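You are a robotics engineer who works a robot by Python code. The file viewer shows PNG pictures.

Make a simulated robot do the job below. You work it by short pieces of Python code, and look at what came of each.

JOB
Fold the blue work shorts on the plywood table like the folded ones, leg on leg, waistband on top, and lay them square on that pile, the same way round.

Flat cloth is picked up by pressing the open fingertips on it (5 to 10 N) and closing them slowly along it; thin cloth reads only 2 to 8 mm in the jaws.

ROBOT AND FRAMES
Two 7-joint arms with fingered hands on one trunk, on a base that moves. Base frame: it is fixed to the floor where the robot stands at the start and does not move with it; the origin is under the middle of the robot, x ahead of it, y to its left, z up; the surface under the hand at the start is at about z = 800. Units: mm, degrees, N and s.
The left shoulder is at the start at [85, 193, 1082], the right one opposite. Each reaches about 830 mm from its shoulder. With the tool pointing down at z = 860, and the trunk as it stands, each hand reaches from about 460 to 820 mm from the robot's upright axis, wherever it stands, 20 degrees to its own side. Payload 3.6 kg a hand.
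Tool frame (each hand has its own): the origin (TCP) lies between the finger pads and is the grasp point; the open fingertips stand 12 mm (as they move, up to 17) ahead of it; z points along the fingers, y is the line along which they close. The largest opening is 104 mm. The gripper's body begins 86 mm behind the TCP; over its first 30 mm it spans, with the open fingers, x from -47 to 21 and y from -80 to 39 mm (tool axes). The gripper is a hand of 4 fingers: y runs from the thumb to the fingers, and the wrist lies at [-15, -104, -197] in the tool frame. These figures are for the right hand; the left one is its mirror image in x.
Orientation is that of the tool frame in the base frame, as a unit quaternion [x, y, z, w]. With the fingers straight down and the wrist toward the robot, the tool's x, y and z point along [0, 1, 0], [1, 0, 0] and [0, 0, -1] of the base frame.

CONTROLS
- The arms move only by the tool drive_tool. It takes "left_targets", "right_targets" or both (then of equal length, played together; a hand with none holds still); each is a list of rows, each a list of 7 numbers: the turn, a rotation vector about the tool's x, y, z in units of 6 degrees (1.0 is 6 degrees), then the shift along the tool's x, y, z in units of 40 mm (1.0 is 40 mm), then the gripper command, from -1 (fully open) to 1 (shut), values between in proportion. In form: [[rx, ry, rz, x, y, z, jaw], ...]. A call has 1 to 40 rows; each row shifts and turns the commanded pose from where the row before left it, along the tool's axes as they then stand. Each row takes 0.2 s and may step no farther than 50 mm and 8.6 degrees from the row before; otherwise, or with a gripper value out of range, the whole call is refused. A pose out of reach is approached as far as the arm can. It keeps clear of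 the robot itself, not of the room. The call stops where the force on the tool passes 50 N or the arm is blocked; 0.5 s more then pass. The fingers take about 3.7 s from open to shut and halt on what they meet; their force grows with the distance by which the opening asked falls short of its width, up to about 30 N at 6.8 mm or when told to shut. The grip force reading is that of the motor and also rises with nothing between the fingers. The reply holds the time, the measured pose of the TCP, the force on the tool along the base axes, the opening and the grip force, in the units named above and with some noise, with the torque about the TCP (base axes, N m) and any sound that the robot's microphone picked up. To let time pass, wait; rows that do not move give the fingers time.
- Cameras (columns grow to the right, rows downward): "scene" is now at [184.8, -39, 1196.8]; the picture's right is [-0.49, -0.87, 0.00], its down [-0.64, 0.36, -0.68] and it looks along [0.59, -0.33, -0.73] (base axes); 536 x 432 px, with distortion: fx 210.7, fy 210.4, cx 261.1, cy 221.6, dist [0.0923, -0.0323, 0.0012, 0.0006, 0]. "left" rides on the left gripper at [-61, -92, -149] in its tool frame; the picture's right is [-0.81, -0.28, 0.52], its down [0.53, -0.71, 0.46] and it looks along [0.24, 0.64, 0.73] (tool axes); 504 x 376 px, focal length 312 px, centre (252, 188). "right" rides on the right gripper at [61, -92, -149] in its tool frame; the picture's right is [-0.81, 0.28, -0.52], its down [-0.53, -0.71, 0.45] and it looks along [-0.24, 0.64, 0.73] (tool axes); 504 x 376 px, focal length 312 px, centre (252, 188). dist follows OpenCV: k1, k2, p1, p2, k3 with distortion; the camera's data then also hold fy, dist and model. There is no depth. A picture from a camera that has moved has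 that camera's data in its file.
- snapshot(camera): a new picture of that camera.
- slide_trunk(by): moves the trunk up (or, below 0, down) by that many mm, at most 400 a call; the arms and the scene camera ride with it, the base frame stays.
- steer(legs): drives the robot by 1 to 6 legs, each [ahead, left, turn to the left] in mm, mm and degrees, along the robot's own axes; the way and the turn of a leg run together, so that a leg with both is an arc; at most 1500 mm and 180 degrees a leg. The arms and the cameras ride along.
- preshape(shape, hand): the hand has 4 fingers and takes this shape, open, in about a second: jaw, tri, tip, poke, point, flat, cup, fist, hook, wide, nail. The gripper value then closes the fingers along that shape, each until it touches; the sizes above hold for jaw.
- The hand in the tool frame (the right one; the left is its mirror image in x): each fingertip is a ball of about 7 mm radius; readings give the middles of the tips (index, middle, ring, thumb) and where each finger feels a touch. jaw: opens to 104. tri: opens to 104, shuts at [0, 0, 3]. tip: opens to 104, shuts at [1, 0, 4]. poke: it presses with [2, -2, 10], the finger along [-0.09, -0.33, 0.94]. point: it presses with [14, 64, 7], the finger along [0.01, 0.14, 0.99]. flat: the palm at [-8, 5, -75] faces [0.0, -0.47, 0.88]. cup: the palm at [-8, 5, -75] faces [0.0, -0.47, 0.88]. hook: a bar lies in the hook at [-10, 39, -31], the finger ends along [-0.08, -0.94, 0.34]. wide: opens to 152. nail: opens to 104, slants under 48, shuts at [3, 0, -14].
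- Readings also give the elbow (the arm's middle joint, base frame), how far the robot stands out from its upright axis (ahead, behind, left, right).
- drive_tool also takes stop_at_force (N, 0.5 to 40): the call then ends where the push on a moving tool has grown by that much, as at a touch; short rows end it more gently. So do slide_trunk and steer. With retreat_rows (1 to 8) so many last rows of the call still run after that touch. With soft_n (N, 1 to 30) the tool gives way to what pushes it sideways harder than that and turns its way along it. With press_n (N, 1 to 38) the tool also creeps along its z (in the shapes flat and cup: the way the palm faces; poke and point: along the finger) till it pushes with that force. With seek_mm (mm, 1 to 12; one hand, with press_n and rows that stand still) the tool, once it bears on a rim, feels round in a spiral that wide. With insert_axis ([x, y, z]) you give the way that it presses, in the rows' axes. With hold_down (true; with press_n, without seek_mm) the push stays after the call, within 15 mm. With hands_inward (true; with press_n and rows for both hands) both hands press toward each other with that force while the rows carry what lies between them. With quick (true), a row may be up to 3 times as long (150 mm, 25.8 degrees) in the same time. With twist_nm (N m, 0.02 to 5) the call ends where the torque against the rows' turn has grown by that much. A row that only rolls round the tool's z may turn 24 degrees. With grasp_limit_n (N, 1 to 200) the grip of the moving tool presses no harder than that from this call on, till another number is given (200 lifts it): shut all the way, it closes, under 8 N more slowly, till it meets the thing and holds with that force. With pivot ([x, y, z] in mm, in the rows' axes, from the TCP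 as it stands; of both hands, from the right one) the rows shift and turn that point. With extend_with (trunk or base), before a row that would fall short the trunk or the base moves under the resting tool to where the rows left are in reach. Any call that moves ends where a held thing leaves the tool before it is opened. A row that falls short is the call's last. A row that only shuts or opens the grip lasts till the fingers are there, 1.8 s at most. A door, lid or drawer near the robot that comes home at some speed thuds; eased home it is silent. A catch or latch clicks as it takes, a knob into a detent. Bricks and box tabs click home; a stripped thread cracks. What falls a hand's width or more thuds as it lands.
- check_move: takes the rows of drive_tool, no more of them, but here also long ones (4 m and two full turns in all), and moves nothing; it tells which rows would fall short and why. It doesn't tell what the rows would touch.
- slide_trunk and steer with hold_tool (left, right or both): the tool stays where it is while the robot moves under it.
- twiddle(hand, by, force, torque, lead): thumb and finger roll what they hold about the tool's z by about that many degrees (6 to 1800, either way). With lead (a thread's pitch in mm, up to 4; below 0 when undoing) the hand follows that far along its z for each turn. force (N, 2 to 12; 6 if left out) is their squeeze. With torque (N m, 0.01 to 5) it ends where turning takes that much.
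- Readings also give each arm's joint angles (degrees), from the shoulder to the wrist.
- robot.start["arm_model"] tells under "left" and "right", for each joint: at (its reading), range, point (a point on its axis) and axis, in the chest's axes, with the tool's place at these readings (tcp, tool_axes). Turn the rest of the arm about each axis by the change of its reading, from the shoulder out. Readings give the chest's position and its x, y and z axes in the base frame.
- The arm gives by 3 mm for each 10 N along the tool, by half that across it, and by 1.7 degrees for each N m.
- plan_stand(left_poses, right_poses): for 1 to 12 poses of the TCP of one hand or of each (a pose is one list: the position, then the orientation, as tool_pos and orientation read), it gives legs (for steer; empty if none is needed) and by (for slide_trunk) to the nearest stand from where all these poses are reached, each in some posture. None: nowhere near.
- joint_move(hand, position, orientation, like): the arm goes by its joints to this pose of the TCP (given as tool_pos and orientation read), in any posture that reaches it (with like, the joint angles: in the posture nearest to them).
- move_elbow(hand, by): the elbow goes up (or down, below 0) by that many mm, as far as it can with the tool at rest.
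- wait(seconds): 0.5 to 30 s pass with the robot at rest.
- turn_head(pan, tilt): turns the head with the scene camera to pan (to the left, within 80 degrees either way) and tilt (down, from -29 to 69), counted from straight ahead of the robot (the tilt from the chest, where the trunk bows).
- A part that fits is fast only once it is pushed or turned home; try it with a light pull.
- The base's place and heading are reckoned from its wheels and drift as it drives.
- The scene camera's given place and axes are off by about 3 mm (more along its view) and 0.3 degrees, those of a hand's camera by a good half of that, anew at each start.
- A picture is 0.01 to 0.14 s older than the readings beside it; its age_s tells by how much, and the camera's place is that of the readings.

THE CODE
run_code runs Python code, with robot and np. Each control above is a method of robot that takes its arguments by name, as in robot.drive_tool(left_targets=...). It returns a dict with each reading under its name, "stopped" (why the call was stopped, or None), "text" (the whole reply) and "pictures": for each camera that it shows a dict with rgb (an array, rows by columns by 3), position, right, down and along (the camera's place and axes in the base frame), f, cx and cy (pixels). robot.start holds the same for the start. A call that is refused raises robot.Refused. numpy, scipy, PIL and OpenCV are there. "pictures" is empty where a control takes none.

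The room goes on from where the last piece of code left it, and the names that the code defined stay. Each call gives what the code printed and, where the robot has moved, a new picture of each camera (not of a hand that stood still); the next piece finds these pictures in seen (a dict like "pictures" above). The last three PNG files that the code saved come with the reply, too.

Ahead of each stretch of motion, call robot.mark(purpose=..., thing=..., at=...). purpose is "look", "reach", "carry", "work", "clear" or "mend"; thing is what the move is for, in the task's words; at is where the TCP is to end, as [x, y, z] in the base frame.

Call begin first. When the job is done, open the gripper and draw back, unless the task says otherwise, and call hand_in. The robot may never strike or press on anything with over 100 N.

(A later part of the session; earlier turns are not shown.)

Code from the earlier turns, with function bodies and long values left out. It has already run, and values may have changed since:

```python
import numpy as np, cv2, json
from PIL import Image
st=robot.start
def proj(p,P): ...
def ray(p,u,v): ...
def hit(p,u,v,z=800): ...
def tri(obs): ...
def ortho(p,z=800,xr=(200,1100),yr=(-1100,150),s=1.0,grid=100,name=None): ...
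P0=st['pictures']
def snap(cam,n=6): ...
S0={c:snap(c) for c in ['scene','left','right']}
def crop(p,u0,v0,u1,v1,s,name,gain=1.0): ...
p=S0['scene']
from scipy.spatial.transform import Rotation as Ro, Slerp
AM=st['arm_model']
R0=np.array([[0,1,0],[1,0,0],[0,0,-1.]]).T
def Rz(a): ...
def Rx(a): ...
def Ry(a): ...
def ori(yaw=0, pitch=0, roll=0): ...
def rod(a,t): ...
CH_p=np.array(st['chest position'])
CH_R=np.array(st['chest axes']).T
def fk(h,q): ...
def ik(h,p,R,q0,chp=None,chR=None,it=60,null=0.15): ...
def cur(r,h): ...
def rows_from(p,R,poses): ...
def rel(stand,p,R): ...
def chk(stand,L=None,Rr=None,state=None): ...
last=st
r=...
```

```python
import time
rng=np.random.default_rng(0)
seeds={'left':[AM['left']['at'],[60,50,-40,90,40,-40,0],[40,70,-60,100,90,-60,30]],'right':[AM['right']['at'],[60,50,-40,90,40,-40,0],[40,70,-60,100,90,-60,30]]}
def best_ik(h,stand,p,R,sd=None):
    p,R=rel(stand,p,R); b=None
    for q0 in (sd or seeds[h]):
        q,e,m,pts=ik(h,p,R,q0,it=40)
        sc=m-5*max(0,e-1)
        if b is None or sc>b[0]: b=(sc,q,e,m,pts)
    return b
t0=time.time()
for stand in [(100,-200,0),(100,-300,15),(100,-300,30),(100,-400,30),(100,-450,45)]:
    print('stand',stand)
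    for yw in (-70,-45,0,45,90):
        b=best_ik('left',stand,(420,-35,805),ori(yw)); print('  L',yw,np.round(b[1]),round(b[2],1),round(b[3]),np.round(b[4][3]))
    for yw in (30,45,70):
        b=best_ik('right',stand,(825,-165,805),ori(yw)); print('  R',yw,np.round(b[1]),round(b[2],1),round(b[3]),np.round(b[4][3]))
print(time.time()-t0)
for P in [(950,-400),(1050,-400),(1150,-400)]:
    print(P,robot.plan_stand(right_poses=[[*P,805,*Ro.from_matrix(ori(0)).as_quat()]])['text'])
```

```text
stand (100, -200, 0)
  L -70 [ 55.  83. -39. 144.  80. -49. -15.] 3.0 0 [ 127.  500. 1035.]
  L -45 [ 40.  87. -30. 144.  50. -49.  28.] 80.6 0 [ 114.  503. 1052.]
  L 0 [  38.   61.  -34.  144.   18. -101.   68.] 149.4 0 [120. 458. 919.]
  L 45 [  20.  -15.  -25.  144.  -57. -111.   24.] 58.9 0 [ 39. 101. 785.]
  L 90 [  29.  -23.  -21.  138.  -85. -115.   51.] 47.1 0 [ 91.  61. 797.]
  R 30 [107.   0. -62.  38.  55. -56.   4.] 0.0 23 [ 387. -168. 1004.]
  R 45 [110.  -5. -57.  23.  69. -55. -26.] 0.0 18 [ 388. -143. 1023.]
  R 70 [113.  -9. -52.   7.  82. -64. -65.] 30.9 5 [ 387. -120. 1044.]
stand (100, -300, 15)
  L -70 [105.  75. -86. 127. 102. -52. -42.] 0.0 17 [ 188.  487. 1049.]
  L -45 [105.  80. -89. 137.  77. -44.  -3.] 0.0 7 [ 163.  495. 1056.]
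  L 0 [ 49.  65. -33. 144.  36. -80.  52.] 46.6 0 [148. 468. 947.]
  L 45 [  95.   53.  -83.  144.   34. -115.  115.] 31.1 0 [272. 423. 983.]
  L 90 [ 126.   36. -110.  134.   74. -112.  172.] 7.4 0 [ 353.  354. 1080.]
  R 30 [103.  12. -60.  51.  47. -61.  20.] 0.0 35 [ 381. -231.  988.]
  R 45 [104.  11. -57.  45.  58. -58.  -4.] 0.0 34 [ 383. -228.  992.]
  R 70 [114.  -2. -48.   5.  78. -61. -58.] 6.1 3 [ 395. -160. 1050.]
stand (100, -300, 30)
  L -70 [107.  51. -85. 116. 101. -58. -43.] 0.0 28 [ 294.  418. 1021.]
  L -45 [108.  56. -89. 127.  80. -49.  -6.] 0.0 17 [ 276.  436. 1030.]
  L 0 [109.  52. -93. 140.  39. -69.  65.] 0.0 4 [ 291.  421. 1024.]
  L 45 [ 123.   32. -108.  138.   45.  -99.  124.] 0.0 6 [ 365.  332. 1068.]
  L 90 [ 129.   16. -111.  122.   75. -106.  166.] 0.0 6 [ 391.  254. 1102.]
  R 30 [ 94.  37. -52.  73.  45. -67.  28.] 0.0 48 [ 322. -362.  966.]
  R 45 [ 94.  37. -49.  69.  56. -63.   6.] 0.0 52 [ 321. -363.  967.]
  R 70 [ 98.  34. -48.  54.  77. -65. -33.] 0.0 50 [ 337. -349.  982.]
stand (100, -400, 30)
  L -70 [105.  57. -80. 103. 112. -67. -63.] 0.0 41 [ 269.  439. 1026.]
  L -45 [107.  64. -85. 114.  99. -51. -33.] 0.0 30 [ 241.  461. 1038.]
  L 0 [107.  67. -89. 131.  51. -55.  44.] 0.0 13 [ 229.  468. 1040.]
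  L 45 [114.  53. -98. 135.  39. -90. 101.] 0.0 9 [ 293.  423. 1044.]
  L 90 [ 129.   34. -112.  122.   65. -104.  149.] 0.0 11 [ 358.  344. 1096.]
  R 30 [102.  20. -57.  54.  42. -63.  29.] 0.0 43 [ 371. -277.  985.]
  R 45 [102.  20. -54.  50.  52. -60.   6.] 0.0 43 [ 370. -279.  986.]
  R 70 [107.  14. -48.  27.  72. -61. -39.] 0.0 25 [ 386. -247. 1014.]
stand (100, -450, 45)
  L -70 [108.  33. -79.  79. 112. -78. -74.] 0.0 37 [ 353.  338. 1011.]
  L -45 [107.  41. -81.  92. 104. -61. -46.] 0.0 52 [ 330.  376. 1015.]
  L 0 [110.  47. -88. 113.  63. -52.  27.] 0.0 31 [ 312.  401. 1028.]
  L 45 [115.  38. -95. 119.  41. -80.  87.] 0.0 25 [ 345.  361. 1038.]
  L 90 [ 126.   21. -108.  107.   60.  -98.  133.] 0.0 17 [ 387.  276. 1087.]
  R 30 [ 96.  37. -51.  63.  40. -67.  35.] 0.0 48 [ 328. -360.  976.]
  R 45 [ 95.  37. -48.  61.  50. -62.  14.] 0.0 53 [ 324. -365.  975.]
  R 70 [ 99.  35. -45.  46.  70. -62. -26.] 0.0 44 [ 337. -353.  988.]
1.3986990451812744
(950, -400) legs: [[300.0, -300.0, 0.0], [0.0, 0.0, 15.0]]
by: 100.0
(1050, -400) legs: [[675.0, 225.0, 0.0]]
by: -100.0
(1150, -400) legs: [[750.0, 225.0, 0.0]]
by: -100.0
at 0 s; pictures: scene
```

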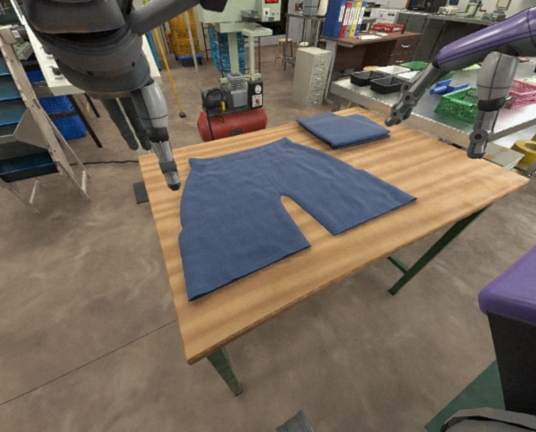

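```python
def mirror(p,a=np.array([570,-324.]),ang=-2.5):
    d=np.array([np.cos(np.radians(ang)),np.sin(np.radians(ang))]); v=np.array(p[:2])-a
    return a+2*(v@d)*d-v
H0=np.array([443,-68.]);W0=np.array([811,-208.]);print(mirror(H0),mirror(W0))
def arc(p0,p1,t,z0,z1,k):
    m=(p0+p1)/2; r=np.linalg.norm(p1-p0)/2
    xy=m+(p0-m)*np.cos(np.pi*t); return np.r_[xy,z0+(z1-z0)*t+k*r*np.sin(np.pi*t)]
def path(ts):
    L=[(arc(H0,mirror(H0),t,810,830,.88),ori(-55-50*t)) for t in ts]
    Rr=[(arc(W0,mirror(W0),t,810,830,.8),ori(60+25*t)) for t in ts]
    return L,Rr
def short(r): 
    return ' | '.join(l[:260] for l in r['text'].split('\n') if 'fingertips' not in l)
for S,ts in [((130,-520,35),np.linspace(0,1,9)),((150,-600,40),np.linspace(0,1,9)),((190,-630,40),np.linspace(0,1,9)),((125,-690,35),np.linspace(.5,1,5))]:
    L,Rr=path(ts); print('S',S)
    ql=[105,45,-80,95,105,-65,-50];qr=[97,35,-48,55,65,-62,-15]
    for (pl,Rl),(pr,R_) in zip(L,Rr):
        ql,el,ml,ptl=ik('left',*rel(S,pl,Rl),ql); qr,er,mr,ptr=ik('right',*rel(S,pr,R_),qr)
        print('  ',np.round(rel(S,pl,Rl)[0]),np.round(ql),round(el),round(ml),'|',np.round(rel(S,pr,R_)[0]),np.round(qr),round(er),round(mr))
    # lead-in
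    l0=cur(st,'left'); r0=cur(st,'right')
    Rs=Rz(S[2]); o=np.array([S[0],S[1],0])
    Li=[(o+Rs@np.array([520,120,1000]),ori(S[2]-45))]; Ri=[(o+Rs@np.array([560,-330,1000]),ori(S[2]+10))]
    print(short(chk(S,Li+L,Ri+Rr)))
```

```text
[ 421.1714032  -567.95706338] [ 799.97285608 -460.56311898]
S (130, -520, 35)
   [516. 191. 810.] [ 99.  54. -68.  91. 108. -72. -61.] 0 43 | [ 737. -135.  810.] [103.  20. -55.  50.  59. -60.  -4.] 0 43
   [504. 176. 897.] [108.  53. -66.  94. 113. -82. -58.] 0 33 | [ 731. -143.  851.] [106.  23. -56.  53.  64. -64.  -6.] 0 46
   [471. 133. 971.] [118.  50. -66.  99. 118. -87. -50.] 0 28 | [ 714. -164.  887.] [109.  29. -57.  60.  70. -68.  -8.] 0 47
   [ 422.   68. 1021.] [123.  42. -63. 106. 122. -87. -39.] 0 28 | [ 689. -197.  911.] [110.  36. -58.  67.  76. -71. -10.] 0 44
   [ 363.   -8. 1040.] [125.  31. -61. 111. 121. -84. -28.] 0 31 | [ 660. -235.  921.] [110.  45. -58.  73.  82. -72. -14.] 0 43
   [ 305.  -84. 1026.] [125.  17. -63. 114. 116. -79. -20.] 0 30 | [ 630. -274.  916.] [107.  52. -57.  78.  88. -72. -20.] 0 43
   [ 256. -148.  981.] [123.   5. -71. 114. 108. -72. -18.] 0 28 | [ 605. -306.  897.] [103.  58. -56.  80.  93. -71. -27.] 0 44
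   [ 223. -191.  912.] [118.  -4. -81. 111. 101. -66. -21.] 0 19 | [ 589. -328.  866.] [ 98.  61. -55.  80.  96. -69. -35.] 0 46
   [ 211. -206.  830.] [107.  -7. -88. 106.  93. -66. -31.] 0 16 | [ 583. -336.  830.] [ 92.  61. -53.  78.  98. -67. -42.] 0 48
every row is in reach
S (150, -600, 40)
   [566. 219. 810.] [104.  46. -69.  69. 111. -81. -77.] 0 34 | [ 758. -125.  810.] [106.  14. -55.  39.  57. -57.  -2.] 0 37
   [554. 205. 897.] [114.  46. -70.  73. 115. -90. -73.] 0 25 | [ 752. -132.  851.] [109.  17. -56.  44.  61. -62.  -3.] 0 40
   [517. 165. 971.] [122.  46. -71.  82. 121. -93. -65.] 0 22 | [ 733. -152.  887.] [110.  24. -57.  54.  65. -67.  -4.] 0 47
   [ 462.  105. 1021.] [126.  43. -68.  93. 125. -93. -54.] 0 22 | [ 706. -182.  911.] [111.  32. -58.  64.  71. -70.  -5.] 0 45
   [ 397.   35. 1040.] [126.  35. -63. 104. 126. -90. -42.] 0 25 | [ 673. -218.  921.] [110.  42. -58.  73.  77. -71.  -7.] 0 44
   [ 333.  -36. 1026.] [124.  25. -63. 112. 122. -84. -32.] 0 31 | [ 640. -253.  916.] [108.  50. -58.  80.  83. -70. -11.] 0 45
   [278. -96. 981.] [121.  14. -69. 117. 115. -77. -28.] 0 27 | [ 613. -284.  897.] [104.  57. -57.  84.  88. -68. -17.] 0 47
   [ 241. -136.  912.] [116.   6. -78. 116. 106. -71. -30.] 0 28 | [ 594. -304.  866.] [ 98.  61. -56.  85.  91. -66. -24.] 0 49
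   [ 228. -150.  830.] [107.   3. -87. 112.  98. -69. -39.] 0 26 | [ 588. -311.  830.] [ 93.  61. -55.  83.  93. -63. -31.] 0 52
every row is in reach
S (190, -630, 40)
   [555. 268. 810.] [103.  51. -69.  68. 113. -84. -82.] 0 31 | [747. -76. 810.] [105.  12. -59.  44.  53. -58.   7.] 0 35
   [542. 254. 897.] [114.  52. -71.  73. 117. -92. -78.] 0 23 | [740. -83. 851.] [109.  15. -60.  50.  58. -62.   6.] 0 38
   [506. 214. 971.] [122.  52. -72.  83. 123. -96. -70.] 0 19 | [ 722. -103.  887.] [110.  22. -61.  59.  63. -67.   5.] 0 45
   [ 451.  154. 1021.] [126.  50. -68.  96. 128. -96. -58.] 0 19 | [ 694. -133.  911.] [111.  30. -61.  69.  69. -70.   4.] 0 45
   [ 386.   83. 1040.] [126.  44. -63. 108. 130. -92. -45.] 0 23 | [ 662. -169.  921.] [111.  40. -62.  79.  75. -70.   2.] 0 45
   [ 321.   13. 1026.] [123.  34. -61. 119. 126. -85. -34.] 0 25 | [ 629. -205.  916.] [109.  49. -61.  87.  80. -69.  -2.] 0 46
   [266. -47. 981.] [120.  22. -66. 125. 117. -78. -28.] 0 19 | [ 601. -235.  897.] [104.  56. -60.  92.  84. -67.  -7.] 0 48
   [230. -87. 912.] [114.  14. -77. 126. 106. -71. -28.] 0 18 | [ 583. -255.  866.] [ 99.  60. -59.  94.  87. -64. -14.] 0 50
   [ 217. -101.  830.] [106.  11. -86. 123.  97. -69. -37.] 0 21 | [ 576. -262.  830.] [ 94.  61. -58.  92.  88. -60. -21.] 0 52
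every row is in reach
S (125, -690, 35)
   [ 465.  129. 1040.] [129.  44. -68.  90. 128. -97. -57.] 0 18 | [761. -99. 921.] [124.   3. -55.  11.  76. -65. -34.] 1 9
   [ 407.   53. 1026.] [125.  38. -65. 103. 127. -91. -47.] 0 24 | [ 732. -137.  916.] [115.  20. -57.  43.  76. -70. -24.] 0 41
   [357. -12. 981.] [120.  30. -67. 112. 120. -83. -42.] 0 32 | [ 707. -170.  897.] [111.  29. -57.  54.  80. -71. -25.] 0 44
   [324. -55. 912.] [114.  23. -74. 115. 112. -77. -43.] 0 29 | [ 690. -192.  866.] [107.  33. -57.  59.  83. -69. -30.] 0 46
   [313. -70. 830.] [106.  20. -82. 112. 104. -74. -52.] 0 32 | [ 685. -199.  830.] [103.  34. -56.  57.  85. -67. -36.] 0 48
every row is in reach
at 0 s; pictures: scene
```

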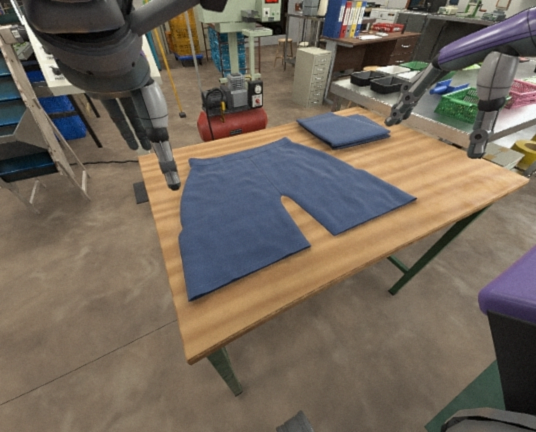

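```python
def leg_to(S,state):
    b=state['robot x, y, heading']; d=(Rz(-b[2])@np.array([S[0]-b[0],S[1]-b[1],0])); th=S[2]-b[2]
    k=1 if abs(th)<1e-3 else np.radians(th/2)/np.sin(np.radians(th/2))
    v=k*Rz(-th/2)@d; return [float(v[0]),float(v[1]),float(th)]
def show(r,keys=('tool_pos','force','width','finger_force')):
    print('t',r.get('t'),'stopped',r['stopped'],'base',r.get('robot x, y, heading'))
    for h in ('left','right'):
        if h+'_tool_pos' in r: print(' ',h,*[(k,r.get(h+'_'+k)) for k in keys])
S1=(138,-585,38)
robot.mark(purpose='reach',thing='blue work shorts, left leg hem and waistband corners',at=[443,-68,810])
lg=leg_to(S1,last);print(lg)
last=robot.steer(legs=[lg]); print(last['text'])
```

```text
[-59.944585356939314, -606.9800285693963, 38.3]
t: 6.0
left_tool_pos: [549.0, -326.2, 1043.3]
left_orientation: [0.437, 0.9, 0.0, -0.001]
left_force: [-0.2, -0.1, 0.0]
left_moment: [0.02, -0.03, 0.0]
left_width: 103.7
left_finger_force: 0.0
left_shape: jaw
left_fingertips: [[-6.3, 57.3, 3.6], [10.9, 58.2, 4.1], [27.5, 60.3, -0.1], [-0.6, -59.3, 2.5]]
left_joint angles: [145.2, 16.3, -82.6, 107.2, 76.8, -97.2, 89.1]
left_elbow: [275.0, -159.0, 1198.0]
right_tool_pos: [645.0, -692.9, 1059.9]
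right_orientation: [0.438, 0.899, 0.001, 0.0]
right_force: [-0.2, 0.0, 0.0]
right_moment: [0.0, -0.03, 0.0]
right_width: 103.7
right_finger_force: 0.1
right_shape: jaw
right_fingertips: [[6.4, 58.7, 2.7], [-10.8, 58.8, 4.2], [-27.9, 58.5, 0.0], [0.1, -59.3, 2.0]]
right_joint angles: [82.2, 137.0, -34.2, 128.4, 123.0, -52.3, 7.3]
right_elbow: [348.0, -952.0, 1243.0]
trunk travel left (down, up): [-312.0, 224.0]
robot x, y, heading: [138.6, -584.2, 37.9]
stands out: [560.0, 280.0, 310.0, 490.0]
chest position: [193.2, -543.8, 1092.7]
chest axes: [[0.6554, 0.5133, -0.5541], [-0.6167, 0.7872, -0.0001], [0.4362, 0.3418, 0.8324]]
head pan, tilt: [-29.4, 47.1]
at 6 s; pictures: scene, right, left
```

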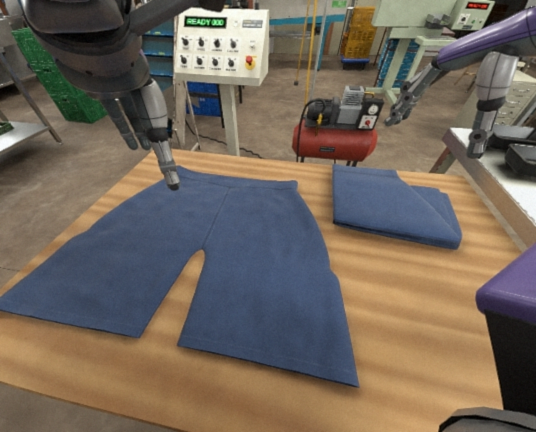

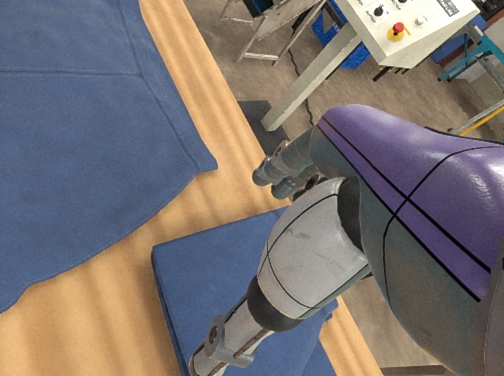

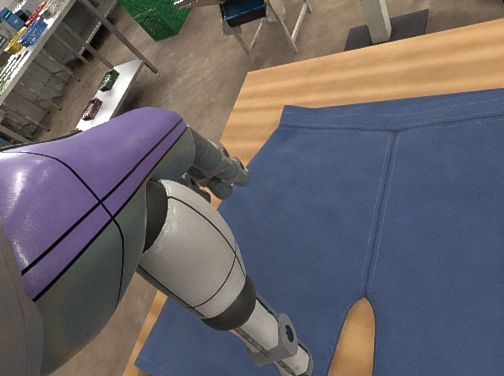

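```python
S1p={c:snap(c) for c in ['scene','left','right']}
ortho(S1p['scene'],name='o1.png',xr=(250,1050),yr=(-1100,100),s=1.3);ortho(S1p['left'],name='o2.png',xr=(250,1050),yr=(-700,100),s=1.3)
crop(S1p['scene'],320,150,480,260,9,'a.png',1.5)
```

```text
at 6 s; pictures: o1.png, o2.png, a.png
```

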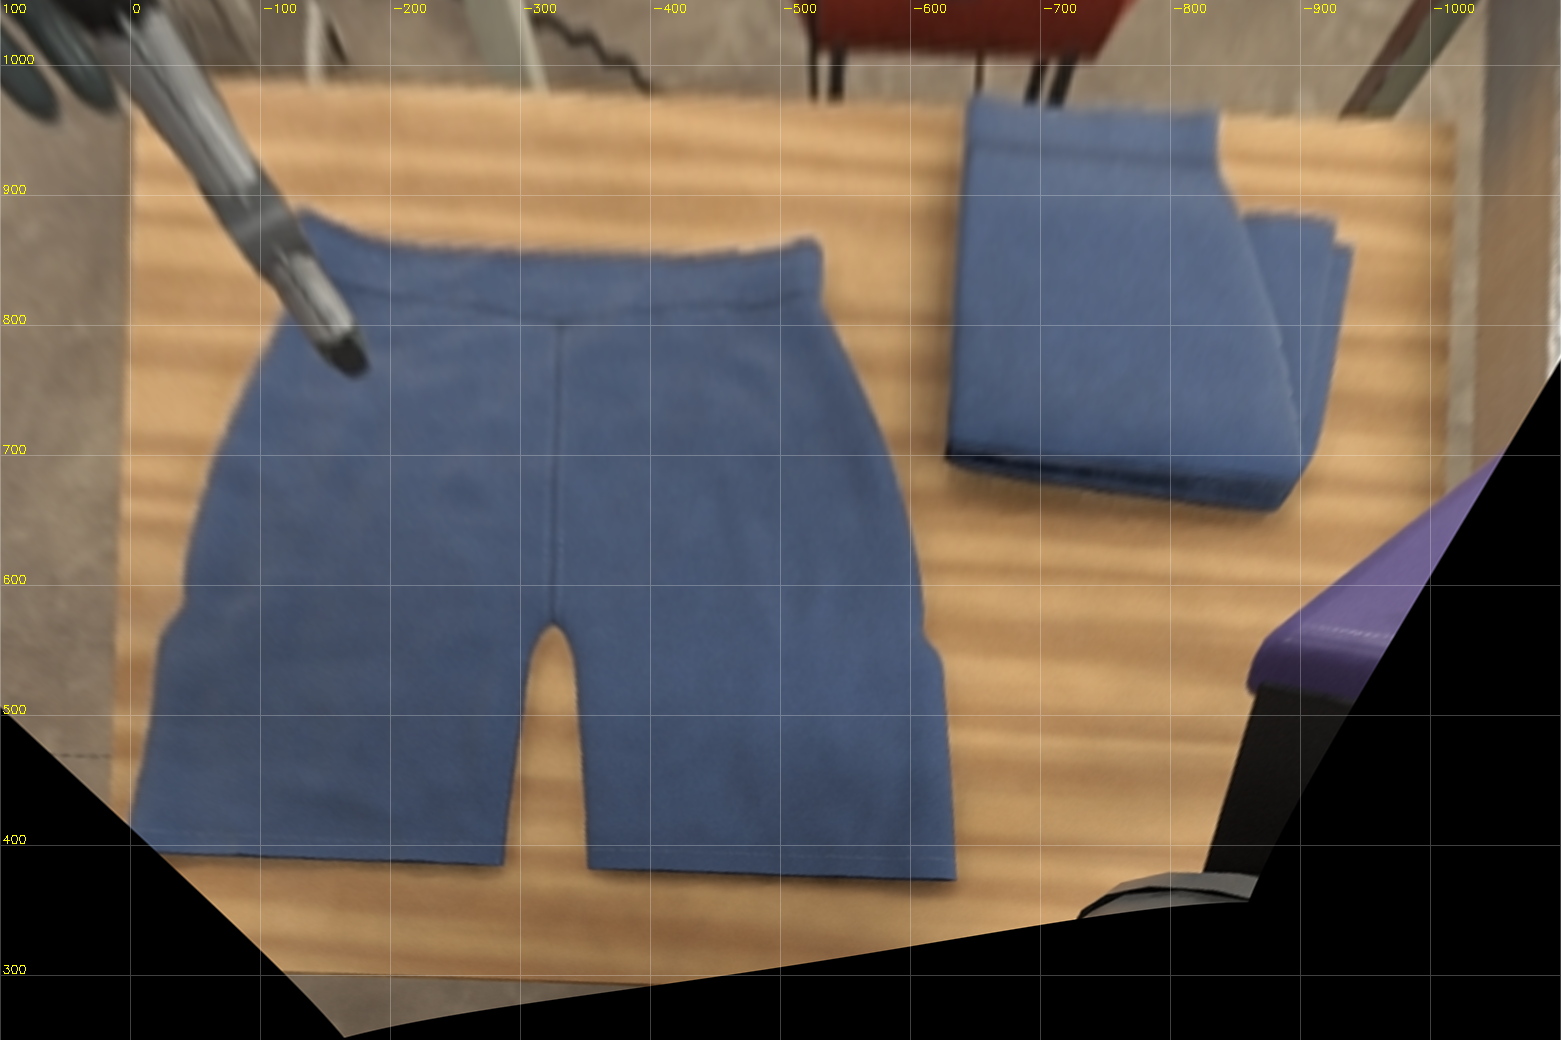

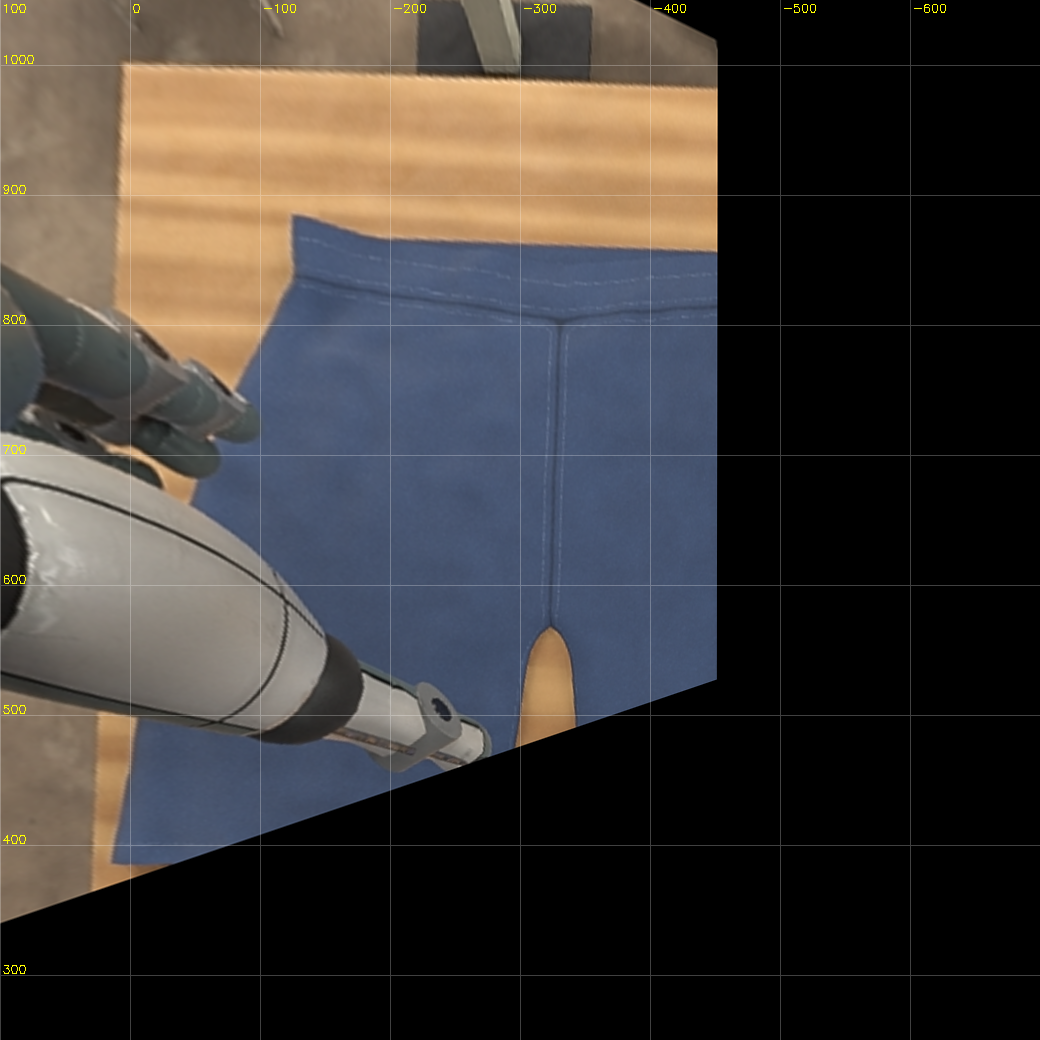

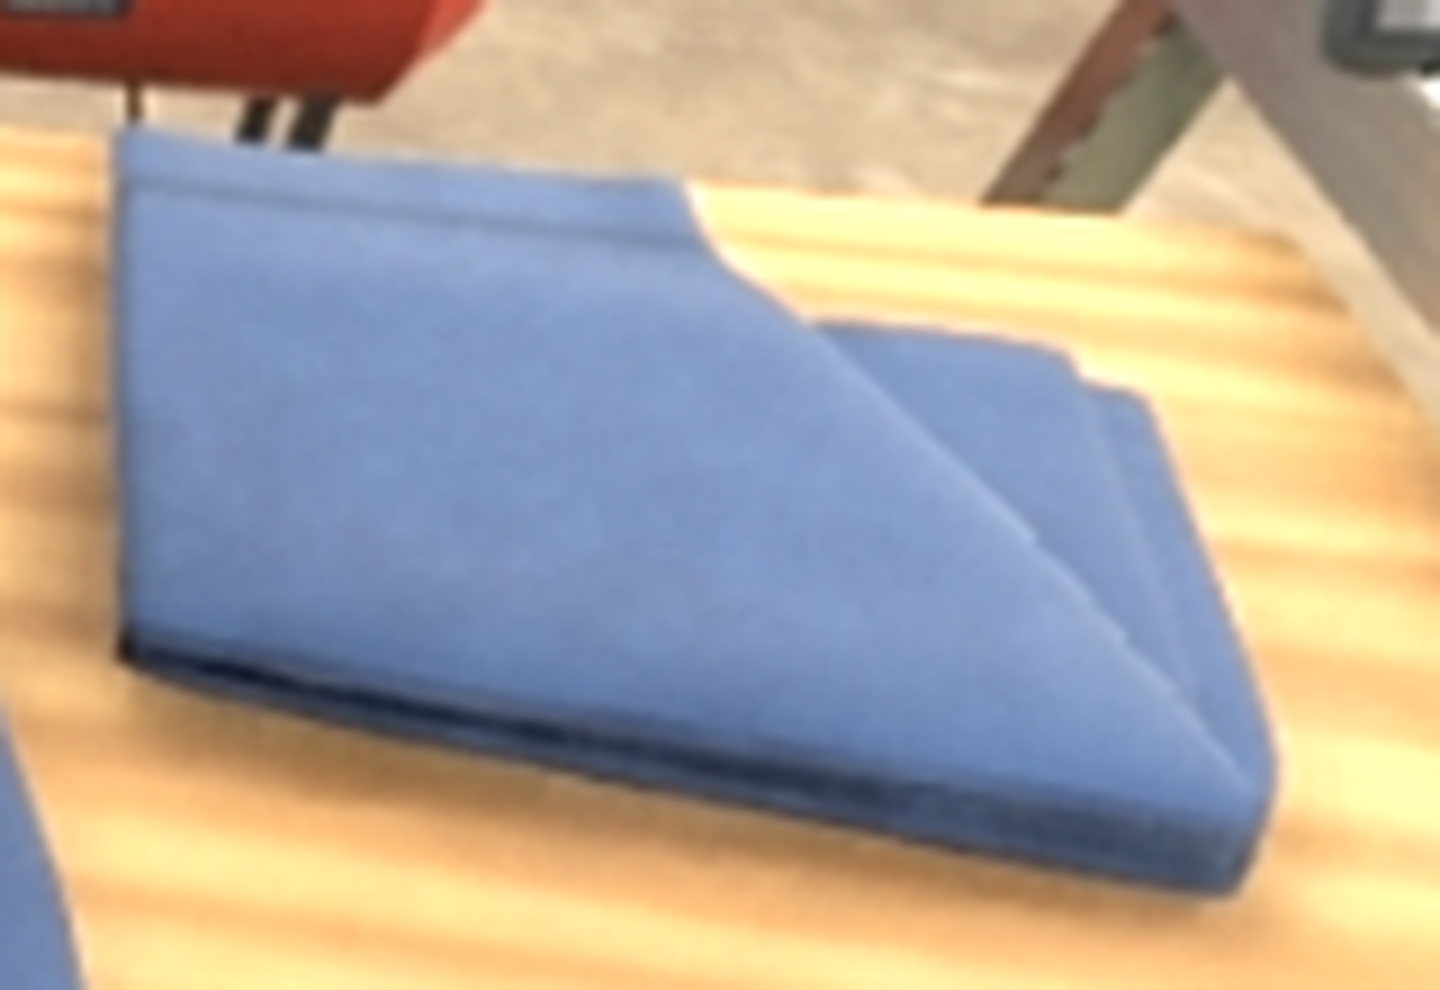

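```python
s0=S0['scene'];s1=S1p['scene'];r1=S1p['right'];l1=S1p['left'];r0=S0['right'];l0=S0['left']
def c0(u,v): return (s0,285+u/11-0.5,100+v/11-0.5)
def c1(u,v): return (s1,320+u/9-0.5,150+v/9-0.5)
for nm,obs in [('pile waist L',[c0(125,218),c1(118,127)]),('pile waist R',[c0(510,132),c1(682,180)]),('pile hem R top',[c0(805,158),c1(1072,352)]),('pile near R top',[c0(1160,347),c1(1262,815)]),('pile near R bot',[c0(1160,400),c1(1238,893)]),('pile near L bot',[c0(530,542),c1(120,660)]),('pile near L top',[c0(520,490),c1(125,625)]),
 ('waist L',[(r0,161.5,5.7),(l0,300.7,84),(l1,284.5,105)]),('waist R',[(s0,285.3,137),(s1,297,180.5),(r1,217,168)]),('hem L',[(s0,188.3,300),(l1,134,365)]),('hem R',[(s0,416.3,198.2),(s1,359,386.5),(r0,302,364)]),('crotch',[(r0,173,153),(l1,365,296.5),(s1,202,249)]),('band mid',[(r0,225,84.5),(l0,425,37),(l1,396,131),(r1,141,74)])]:
    X,e=tri(obs);print(nm,np.round(X,1),e)
crop(r1,120,120,380,376,5,'a.png',1.4)
```

```text
pile waist L [ 944.4 -639.1  818.5] [array([-0. , -0.1]), array([-0. ,  0.1])]
pile waist R [ 928.9 -819.2  820.4] [array([-0.1, -0.3]), array([-0. ,  0.4])]
pile hem R top [ 859.  -914.   812.7] [array([-0.1, -0.1]), array([-0. ,  0.2])]
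pile near R top [ 668.6 -883.5  816. ] [array([-0.2, -0.3]), array([0.2, 0.7])]
pile near R bot [ 659.  -883.8  799.8] [array([-0., -0.]), array([0. , 0.1])]
pile near L bot [ 693.3 -626.   803.4] [array([-0.1, -0.1]), array([0. , 0.2])]
pile near L top [ 698.7 -624.3  816.4] [array([0.4, 0.7]), array([-0.1, -1.1])]
waist L [ 865.  -142.1  820.5] [array([-0.2, -0.3]), array([0.1, 0. ]), array([ 0.1, -0. ])]
waist R [ 858.  -530.7  802.3] [array([0.3, 0.1]), array([-0.2,  0.6]), array([ 1.2, -1.2])]
hem L [390.2  -3.4 813.9] [array([0.2, 0.1]), array([-0.1, -0.2])]
hem R [ 372.6 -637.5  799.8] [array([ 1., -0.]), array([1.5, 1.4]), array([-1.7, -2.8])]
crotch [ 569.  -325.3  802. ] [array([0.1, 1. ]), array([ 0.8, -0.4]), array([-0.8, -0.4])]
band mid [ 797.1 -332.7  807.3] [array([ 0.2, -0.6]), array([-0.2, -0.7]), array([-0.8,  0.3]), array([-0.5,  1.2])]
at 6 s; pictures: a.png
```

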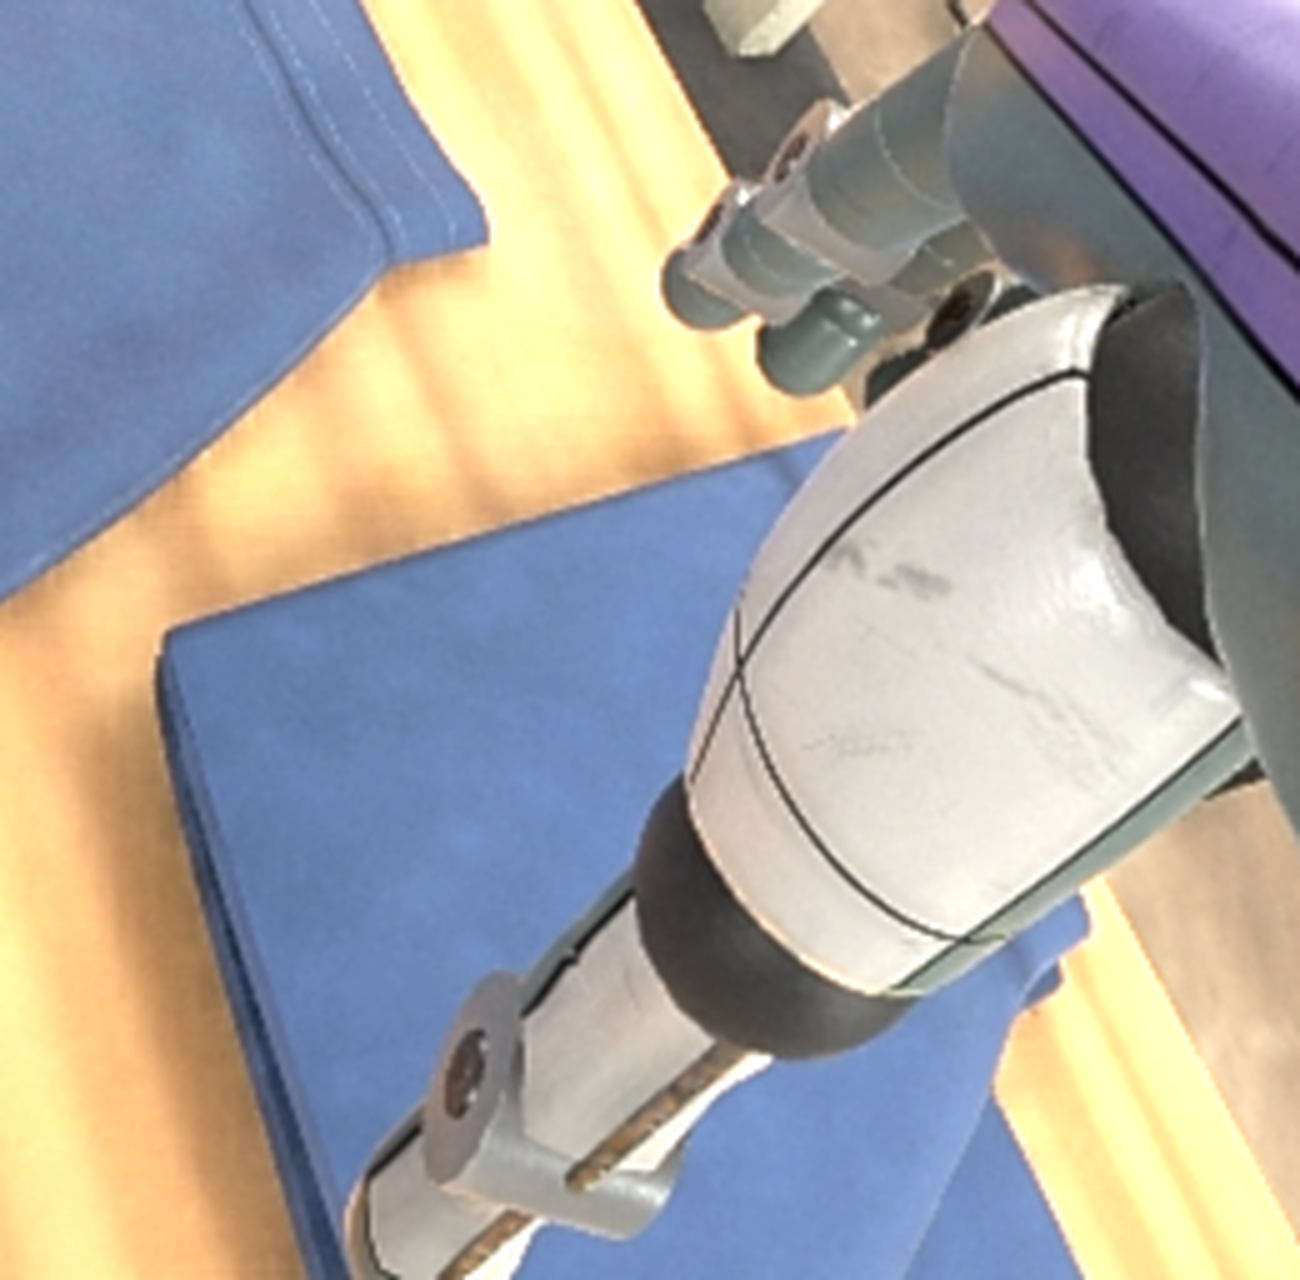

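```python
def jaw(w): return float(np.clip(1-2*w/104,-1,1))
def ease(n):
    t=np.linspace(0,1,n+1)[1:]; return 0.35*t+0.65*(1-np.cos(np.pi*t))/2
def line(p0,R_0,p1,R_1,j0,j1,n,bow=(0,0,0),ts=None):
    sl=Slerp([0,1],Ro.from_matrix([R_0,R_1])); out=[]
    for t in (ease(n) if ts is None else ts):
        t=min(t,1.0)
        out.append((np.array(p0)*(1-t)+np.array(p1)*t+np.array(bow)*4*t*(1-t),sl(t).as_matrix(),j0+(j1-j0)*t))
    return out
def go(L=None,Rr=None,check=True,dry=False,start=None,**kw):
    global last
    a={}
    for h,ps in (('left',L),('right',Rr)):
        if ps is not None: a[h+'_targets']=rows_from(*((start or {}).get(h) or cur(last,h)),ps)
    for k,v in a.items():
        v=np.array(v); ms,mt=np.linalg.norm(v[:,3:6],axis=1).max()*40,np.linalg.norm(v[:,:3],axis=1).max()*6
        if dry: print(k,len(v),'max step',round(ms,1),round(mt,1))
    if check or dry:
        c=robot.check_move(**a)
        if dry or 'every row is in reach' not in c['text']:
            print(c['text']); return None
    last=robot.drive_tool(**a,**kw); show(last); return last
JL=JR=jaw(58)
L=line(*cur(last,'left'),(422,-44,865),ori(-55),-1,JL,20,bow=(20,20,35))
Rr=line(*cur(last,'right'),(825,-180,875),ori(60),-1,JR,20,bow=(-10,0,30))
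go(L,Rr,dry=True)
robot.mark(purpose='reach',thing='blue work shorts, left leg hem and waistband corners',at=[422,-44,865])
r=go(L,Rr)
if r: print(r['text'])
```

```text
left_targets 20 max step 24.6 6.4
right_targets 20 max step 39.5 1.5
right hand would fall short: row 16, 17, 18, 19, 20 (row 16: joint 2 at its end (1 is at the shoulder); short by 25.0 mm and 1.0 degrees; the last pose is in reach with the trunk moved by -100.0 mm; with extend_with the robot looks for a place from which the rows are in reach)
left fingertips at the last pose, as now bent (base frame): [[450.0, -95.0, 862.0], [465.0, -86.0, 861.0], [479.0, -77.0, 865.0], [388.0, 4.0, 863.0]]
right fingertips at the last pose, as now bent (base frame): [[849.0, -127.0, 871.0], [864.0, -134.0, 870.0], [879.0, -143.0, 874.0], [795.0, -231.0, 872.0]]
right hand would fall short: row 16, 17, 18, 19, 20 (row 16: joint 2 at its end (1 is at the shoulder); short by 25.0 mm and 1.0 degrees; the last pose is in reach with the trunk moved by -100.0 mm; with extend_with the robot looks for a place from which the rows are in reach)
left fingertips at the last pose, as now bent (base frame): [[450.0, -95.0, 862.0], [465.0, -86.0, 861.0], [479.0, -77.0, 865.0], [388.0, 4.0, 863.0]]
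right fingertips at the last pose, as now bent (base frame): [[849.0, -127.0, 871.0], [864.0, -134.0, 870.0], [879.0, -143.0, 874.0], [795.0, -231.0, 872.0]]
at 6 s; pictures: scene
```

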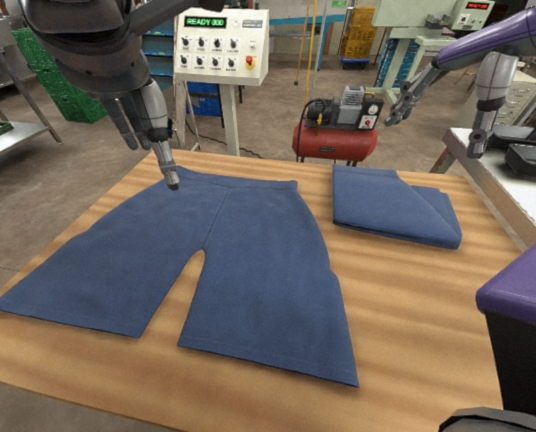

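```python
def q7(p,R): return [*map(float,p),*map(float,Ro.from_matrix(R).as_quat())]
L,Rr=path(np.linspace(0,1,5))
print(robot.plan_stand(left_poses=[q7((422,-44,810),ori(-55))]+[q7(*x) for x in L],right_poses=[q7((825,-180,810),ori(60))]+[q7(*x) for x in Rr])['text'])
for P in [(825,-180),(860,-200),(900,-300),(930,-400)]:
    r=robot.plan_stand(right_poses=[q7((*P,810),ori(45))]); lg=r['legs']
    if lg:
        d=Rz(37.9)@np.array([lg[0][0],lg[0][1],0]); print(P,lg,r['by'],np.round(d[:2]+[138.6,-584.2]))
def fold_ok(S):
    L,Rr=path(np.linspace(0,1,9))
    Rs=Rz(S[2]-37.9); o=np.array([S[0],S[1],0]); b=np.array([138.6,-584.2,0])
    pl,Rl=cur(last,'left');pr,R_=cur(last,'right')
    Li=[x[:2] for x in line(o+Rs@(pl-b),Rs@Rl,(422,-44,865),ori(-55),0,0,8,bow=(20,20,35))]+[((422,-44,808),ori(-55))]
    Ri=[x[:2] for x in line(o+Rs@(pr-b),Rs@R_,(825,-180,875),ori(60),0,0,8,bow=(-10,0,30))]+[((825,-180,808),ori(60))]
    print(S,short(chk(S,Li+L,Ri+Rr)))
for S in [(160,-570,40),(165,-590,43),(150,-560,40),(140,-530,38),(155,-550,38)]: fold_ok(S)
```

```text
legs: [[150.0, 75.0, 0.0]]
by: 100.0
(825, -180) [[150.0, 150.0, 0.0]] 0.0 [ 165. -374.]
(860, -200) [[150.0, 150.0, 0.0]] -100.0 [ 165. -374.]
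(900, -300) [[150.0, 150.0, 0.0]] -100.0 [ 165. -374.]
(930, -400) [[150.0, 75.0, 0.0], [0.0, 0.0, 15.0]] 100.0 [ 211. -433.]
(160, -570, 40) left hand would fall short: row 17, 18 (row 17: the arm would meet the other arm; short by 42.0 mm and 3.0 degrees; another posture of the arm reaches the last pose; with extend_with the robot looks for a place from which the rows are in reach)
(165, -590, 43) left hand would fall short: row 17, 18 (row 17: the arm would meet the other arm; short by 38.0 mm and 3.0 degrees; another posture of the arm reaches the last pose; with extend_with the robot looks for a place from which the rows are in reach)
(150, -560, 40) left hand would fall short: row 17, 18 (row 17: the arm would meet the other arm; short by 40.0 mm and 3.0 degrees; another posture of the arm reaches the last pose; with extend_with the robot looks for a place from which the rows are in reach)
(140, -530, 38) left hand would fall short: row 17, 18 (row 17: the arm would meet the other arm; short by 60.0 mm and 4.0 degrees; another posture of the arm reaches the last pose; with extend_with the robot looks for a place from which the rows are in reach)
(155, -550, 38) left hand would fall short: row 17, 18 (row 17: the arm would meet the other arm; short by 56.0 mm and 4.0 degrees; another posture of the arm reaches the last pose; with extend_with the robot looks for a place from which the rows are in reach)
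at 6 s; pictures: scene
```

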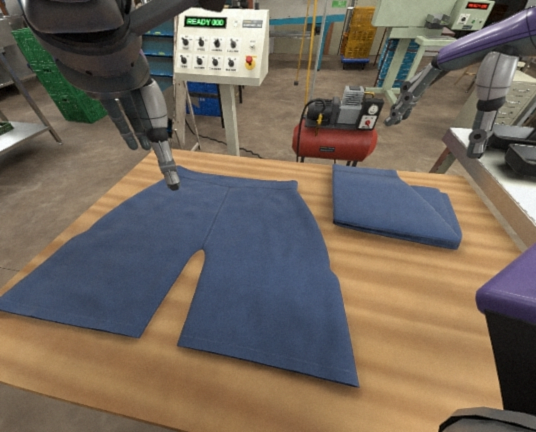

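```python
def fold_ok(S,via=None,yl=-105,yr=85,trunk=False):
    ts=np.linspace(0,1,9)
    L=[(arc(H0,mirror(H0),t,810,830,.88),ori(-55+(yl+55)*t)) for t in ts]
    Rr=[(arc(W0,mirror(W0),t,810,830,.8),ori(60+(yr-60)*t)) for t in ts]
    Rs=Rz(S[2]-37.9); o=np.array([S[0],S[1],0]); b=np.array([138.6,-584.2,0])
    pl,Rl=cur(last,'left');pr,R_=cur(last,'right')
    Li=[x[:2] for x in line(o+Rs@(pl-b),Rs@Rl,(422,-44,865),ori(-55),0,0,8,bow=(20,20,35))]+[((422,-44,808),ori(-55))]
    Ri=[x[:2] for x in line(o+Rs@(pr-b),Rs@R_,(825,-180,875),ori(60),0,0,8,bow=(-10,0,30) if via is None else via)]+[((825,-180,808),ori(60))]
    print(S,via,yl,yr,short(chk(S,Li+L,Ri+Rr))[:170])
for S in [(165,-590,43),(180,-600,40),(190,-610,38),(180,-620,45)]:
    for via in [None,(60,-60,0),(0,0,-60),(0,0,100)]:
        fold_ok(S,via)
for yl,yr in [(-105,60),(-120,85),(-90,85),(-70,70)]:
    fold_ok((175,-595,41),None,yl,yr)
```

```text
(165, -590, 43) None -105 85 left hand would fall short: row 17, 18 (row 17: the arm would meet the other arm; short by 38.0 mm and 3.0 degrees; another posture of the arm reaches the last pose; with
(165, -590, 43) (60, -60, 0) -105 85 left hand would fall short: row 17 (row 17: the arm would meet the other arm; short by 36.0 mm and 3.0 degrees; another posture of the arm reaches the last pose; with ext
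(165, -590, 43) (0, 0, -60) -105 85 left hand would fall short: row 17, 18 (row 17: the arm would meet the other arm; short by 40.0 mm and 3.0 degrees; another posture of the arm reaches the last pose; with
(165, -590, 43) (0, 0, 100) -105 85 left hand would fall short: row 17 (row 17: the arm would meet the other arm; short by 36.0 mm and 3.0 degrees; another posture of the arm reaches the last pose; with ext
(180, -600, 40) None -105 85 every row is in reach
(180, -600, 40) (60, -60, 0) -105 85 every row is in reach
(180, -600, 40) (0, 0, -60) -105 85 every row is in reach
(180, -600, 40) (0, 0, 100) -105 85 every row is in reach
(190, -610, 38) None -105 85 every row is in reach
(190, -610, 38) (60, -60, 0) -105 85 every row is in reach
(190, -610, 38) (0, 0, -60) -105 85 every row is in reach
(190, -610, 38) (0, 0, 100) -105 85 every row is in reach
(180, -620, 45) None -105 85 every row is in reach
(180, -620, 45) (60, -60, 0) -105 85 every row is in reach
(180, -620, 45) (0, 0, -60) -105 85 every row is in reach
(180, -620, 45) (0, 0, 100) -105 85 every row is in reach
(175, -595, 41) None -105 60 left hand would fall short: row 17 (row 17: the arm would meet the other arm; short by 23.0 mm and 2.0 degrees; another posture of the arm reaches the last pose; with ext
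(175, -595, 41) None -120 85 left hand would fall short: row 17, 18 (row 17: the arm would meet the other arm; short by 75.0 mm and 7.0 degrees; another posture of the arm reaches the last pose; with
(175, -595, 41) None -90 85 left hand would fall short: row 17 (row 17: the arm would meet the other arm; short by 21.0 mm and 1.0 degrees; another posture of the arm reaches the last pose; with ext
(175, -595, 41) None -70 70 every row is in reach
at 6 s; pictures: scene
```

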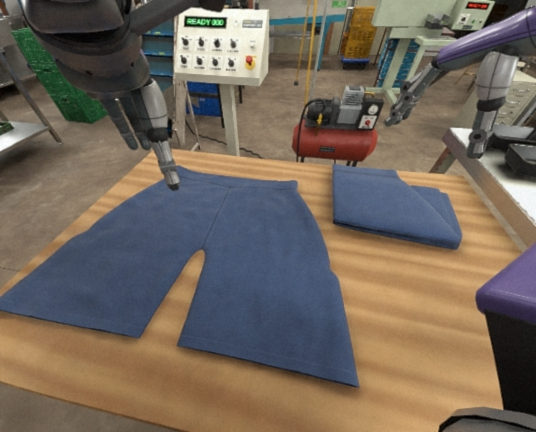

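```python
seen_=set()
for P in [(800,-500),(830,-500),(860,-500),(890,-500),(850,-600),(880,-650),(910,-700),(850,-750),(820,-850),(860,-400),(830,-330),(760,-900)]:
  for z in (810,950):
    r=robot.plan_stand(right_poses=[q7((*P,z),ori(20))]); lg=r['legs']
    if lg:
        t=np.sum(lg,0); d=Rz(37.9)@np.array([t[0],t[1],0]); seen_.add((round(d[0]+138.6),round(d[1]-584.2),round(37.9+t[2]),r['by']))
for s in sorted(seen_): print(s)
```

```text
(139, -584, 53, 0.0)
(185, -643, 38, 0.0)
at 6 s; pictures: scene
```

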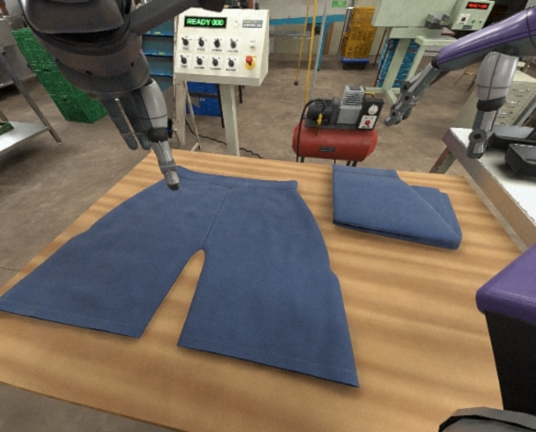

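```python
S2=(187,-604,41)
fold_ok(S2)
robot.mark(purpose='reach',thing='blue work shorts, left leg hem and waistband corners',at=[422,-44,865])
last=robot.steer(legs=[leg_to(S2,last)]); show(last)
L=line(*cur(last,'left'),(422,-44,865),ori(-55),-1,JL,20,bow=(20,20,35))
Rr=line(*cur(last,'right'),(825,-180,875),ori(60),-1,JR,20,bow=(-10,0,30))
r=go(L,Rr)
if r: print(r['text'])
```

```text
(187, -604, 41) None -105 85 every row is in reach
t 7.5 stopped None base [188.4, -606.8, 41.2]
  left ('tool_pos', [584.0, -324.4, 1043.1]) ('force', [0.1, -0.1, 0.0]) ('width', 103.7) ('finger_force', 0.1)
  right ('tool_pos', [699.5, -685.4, 1059.5]) ('force', [0.2, -0.2, -0.1]) ('width', 103.7) ('finger_force', 0.0)
right hand would fall short: row 17, 18, 19, 20 (row 17: joint 2 at its end (1 is at the shoulder); short by 28.0 mm and 1.0 degrees; another posture of the arm reaches the last pose; with extend_with the robot looks for a place from which the rows are in reach)
left fingertips at the last pose, as now bent (base frame): [[450.0, -95.0, 862.0], [464.0, -86.0, 861.0], [479.0, -77.0, 865.0], [388.0, 4.0, 863.0]]
right fingertips at the last pose, as now bent (base frame): [[850.0, -127.0, 873.0], [865.0, -135.0, 872.0], [880.0, -143.0, 876.0], [796.0, -231.0, 874.0]]
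at 7 s; pictures: scene, right, left
```

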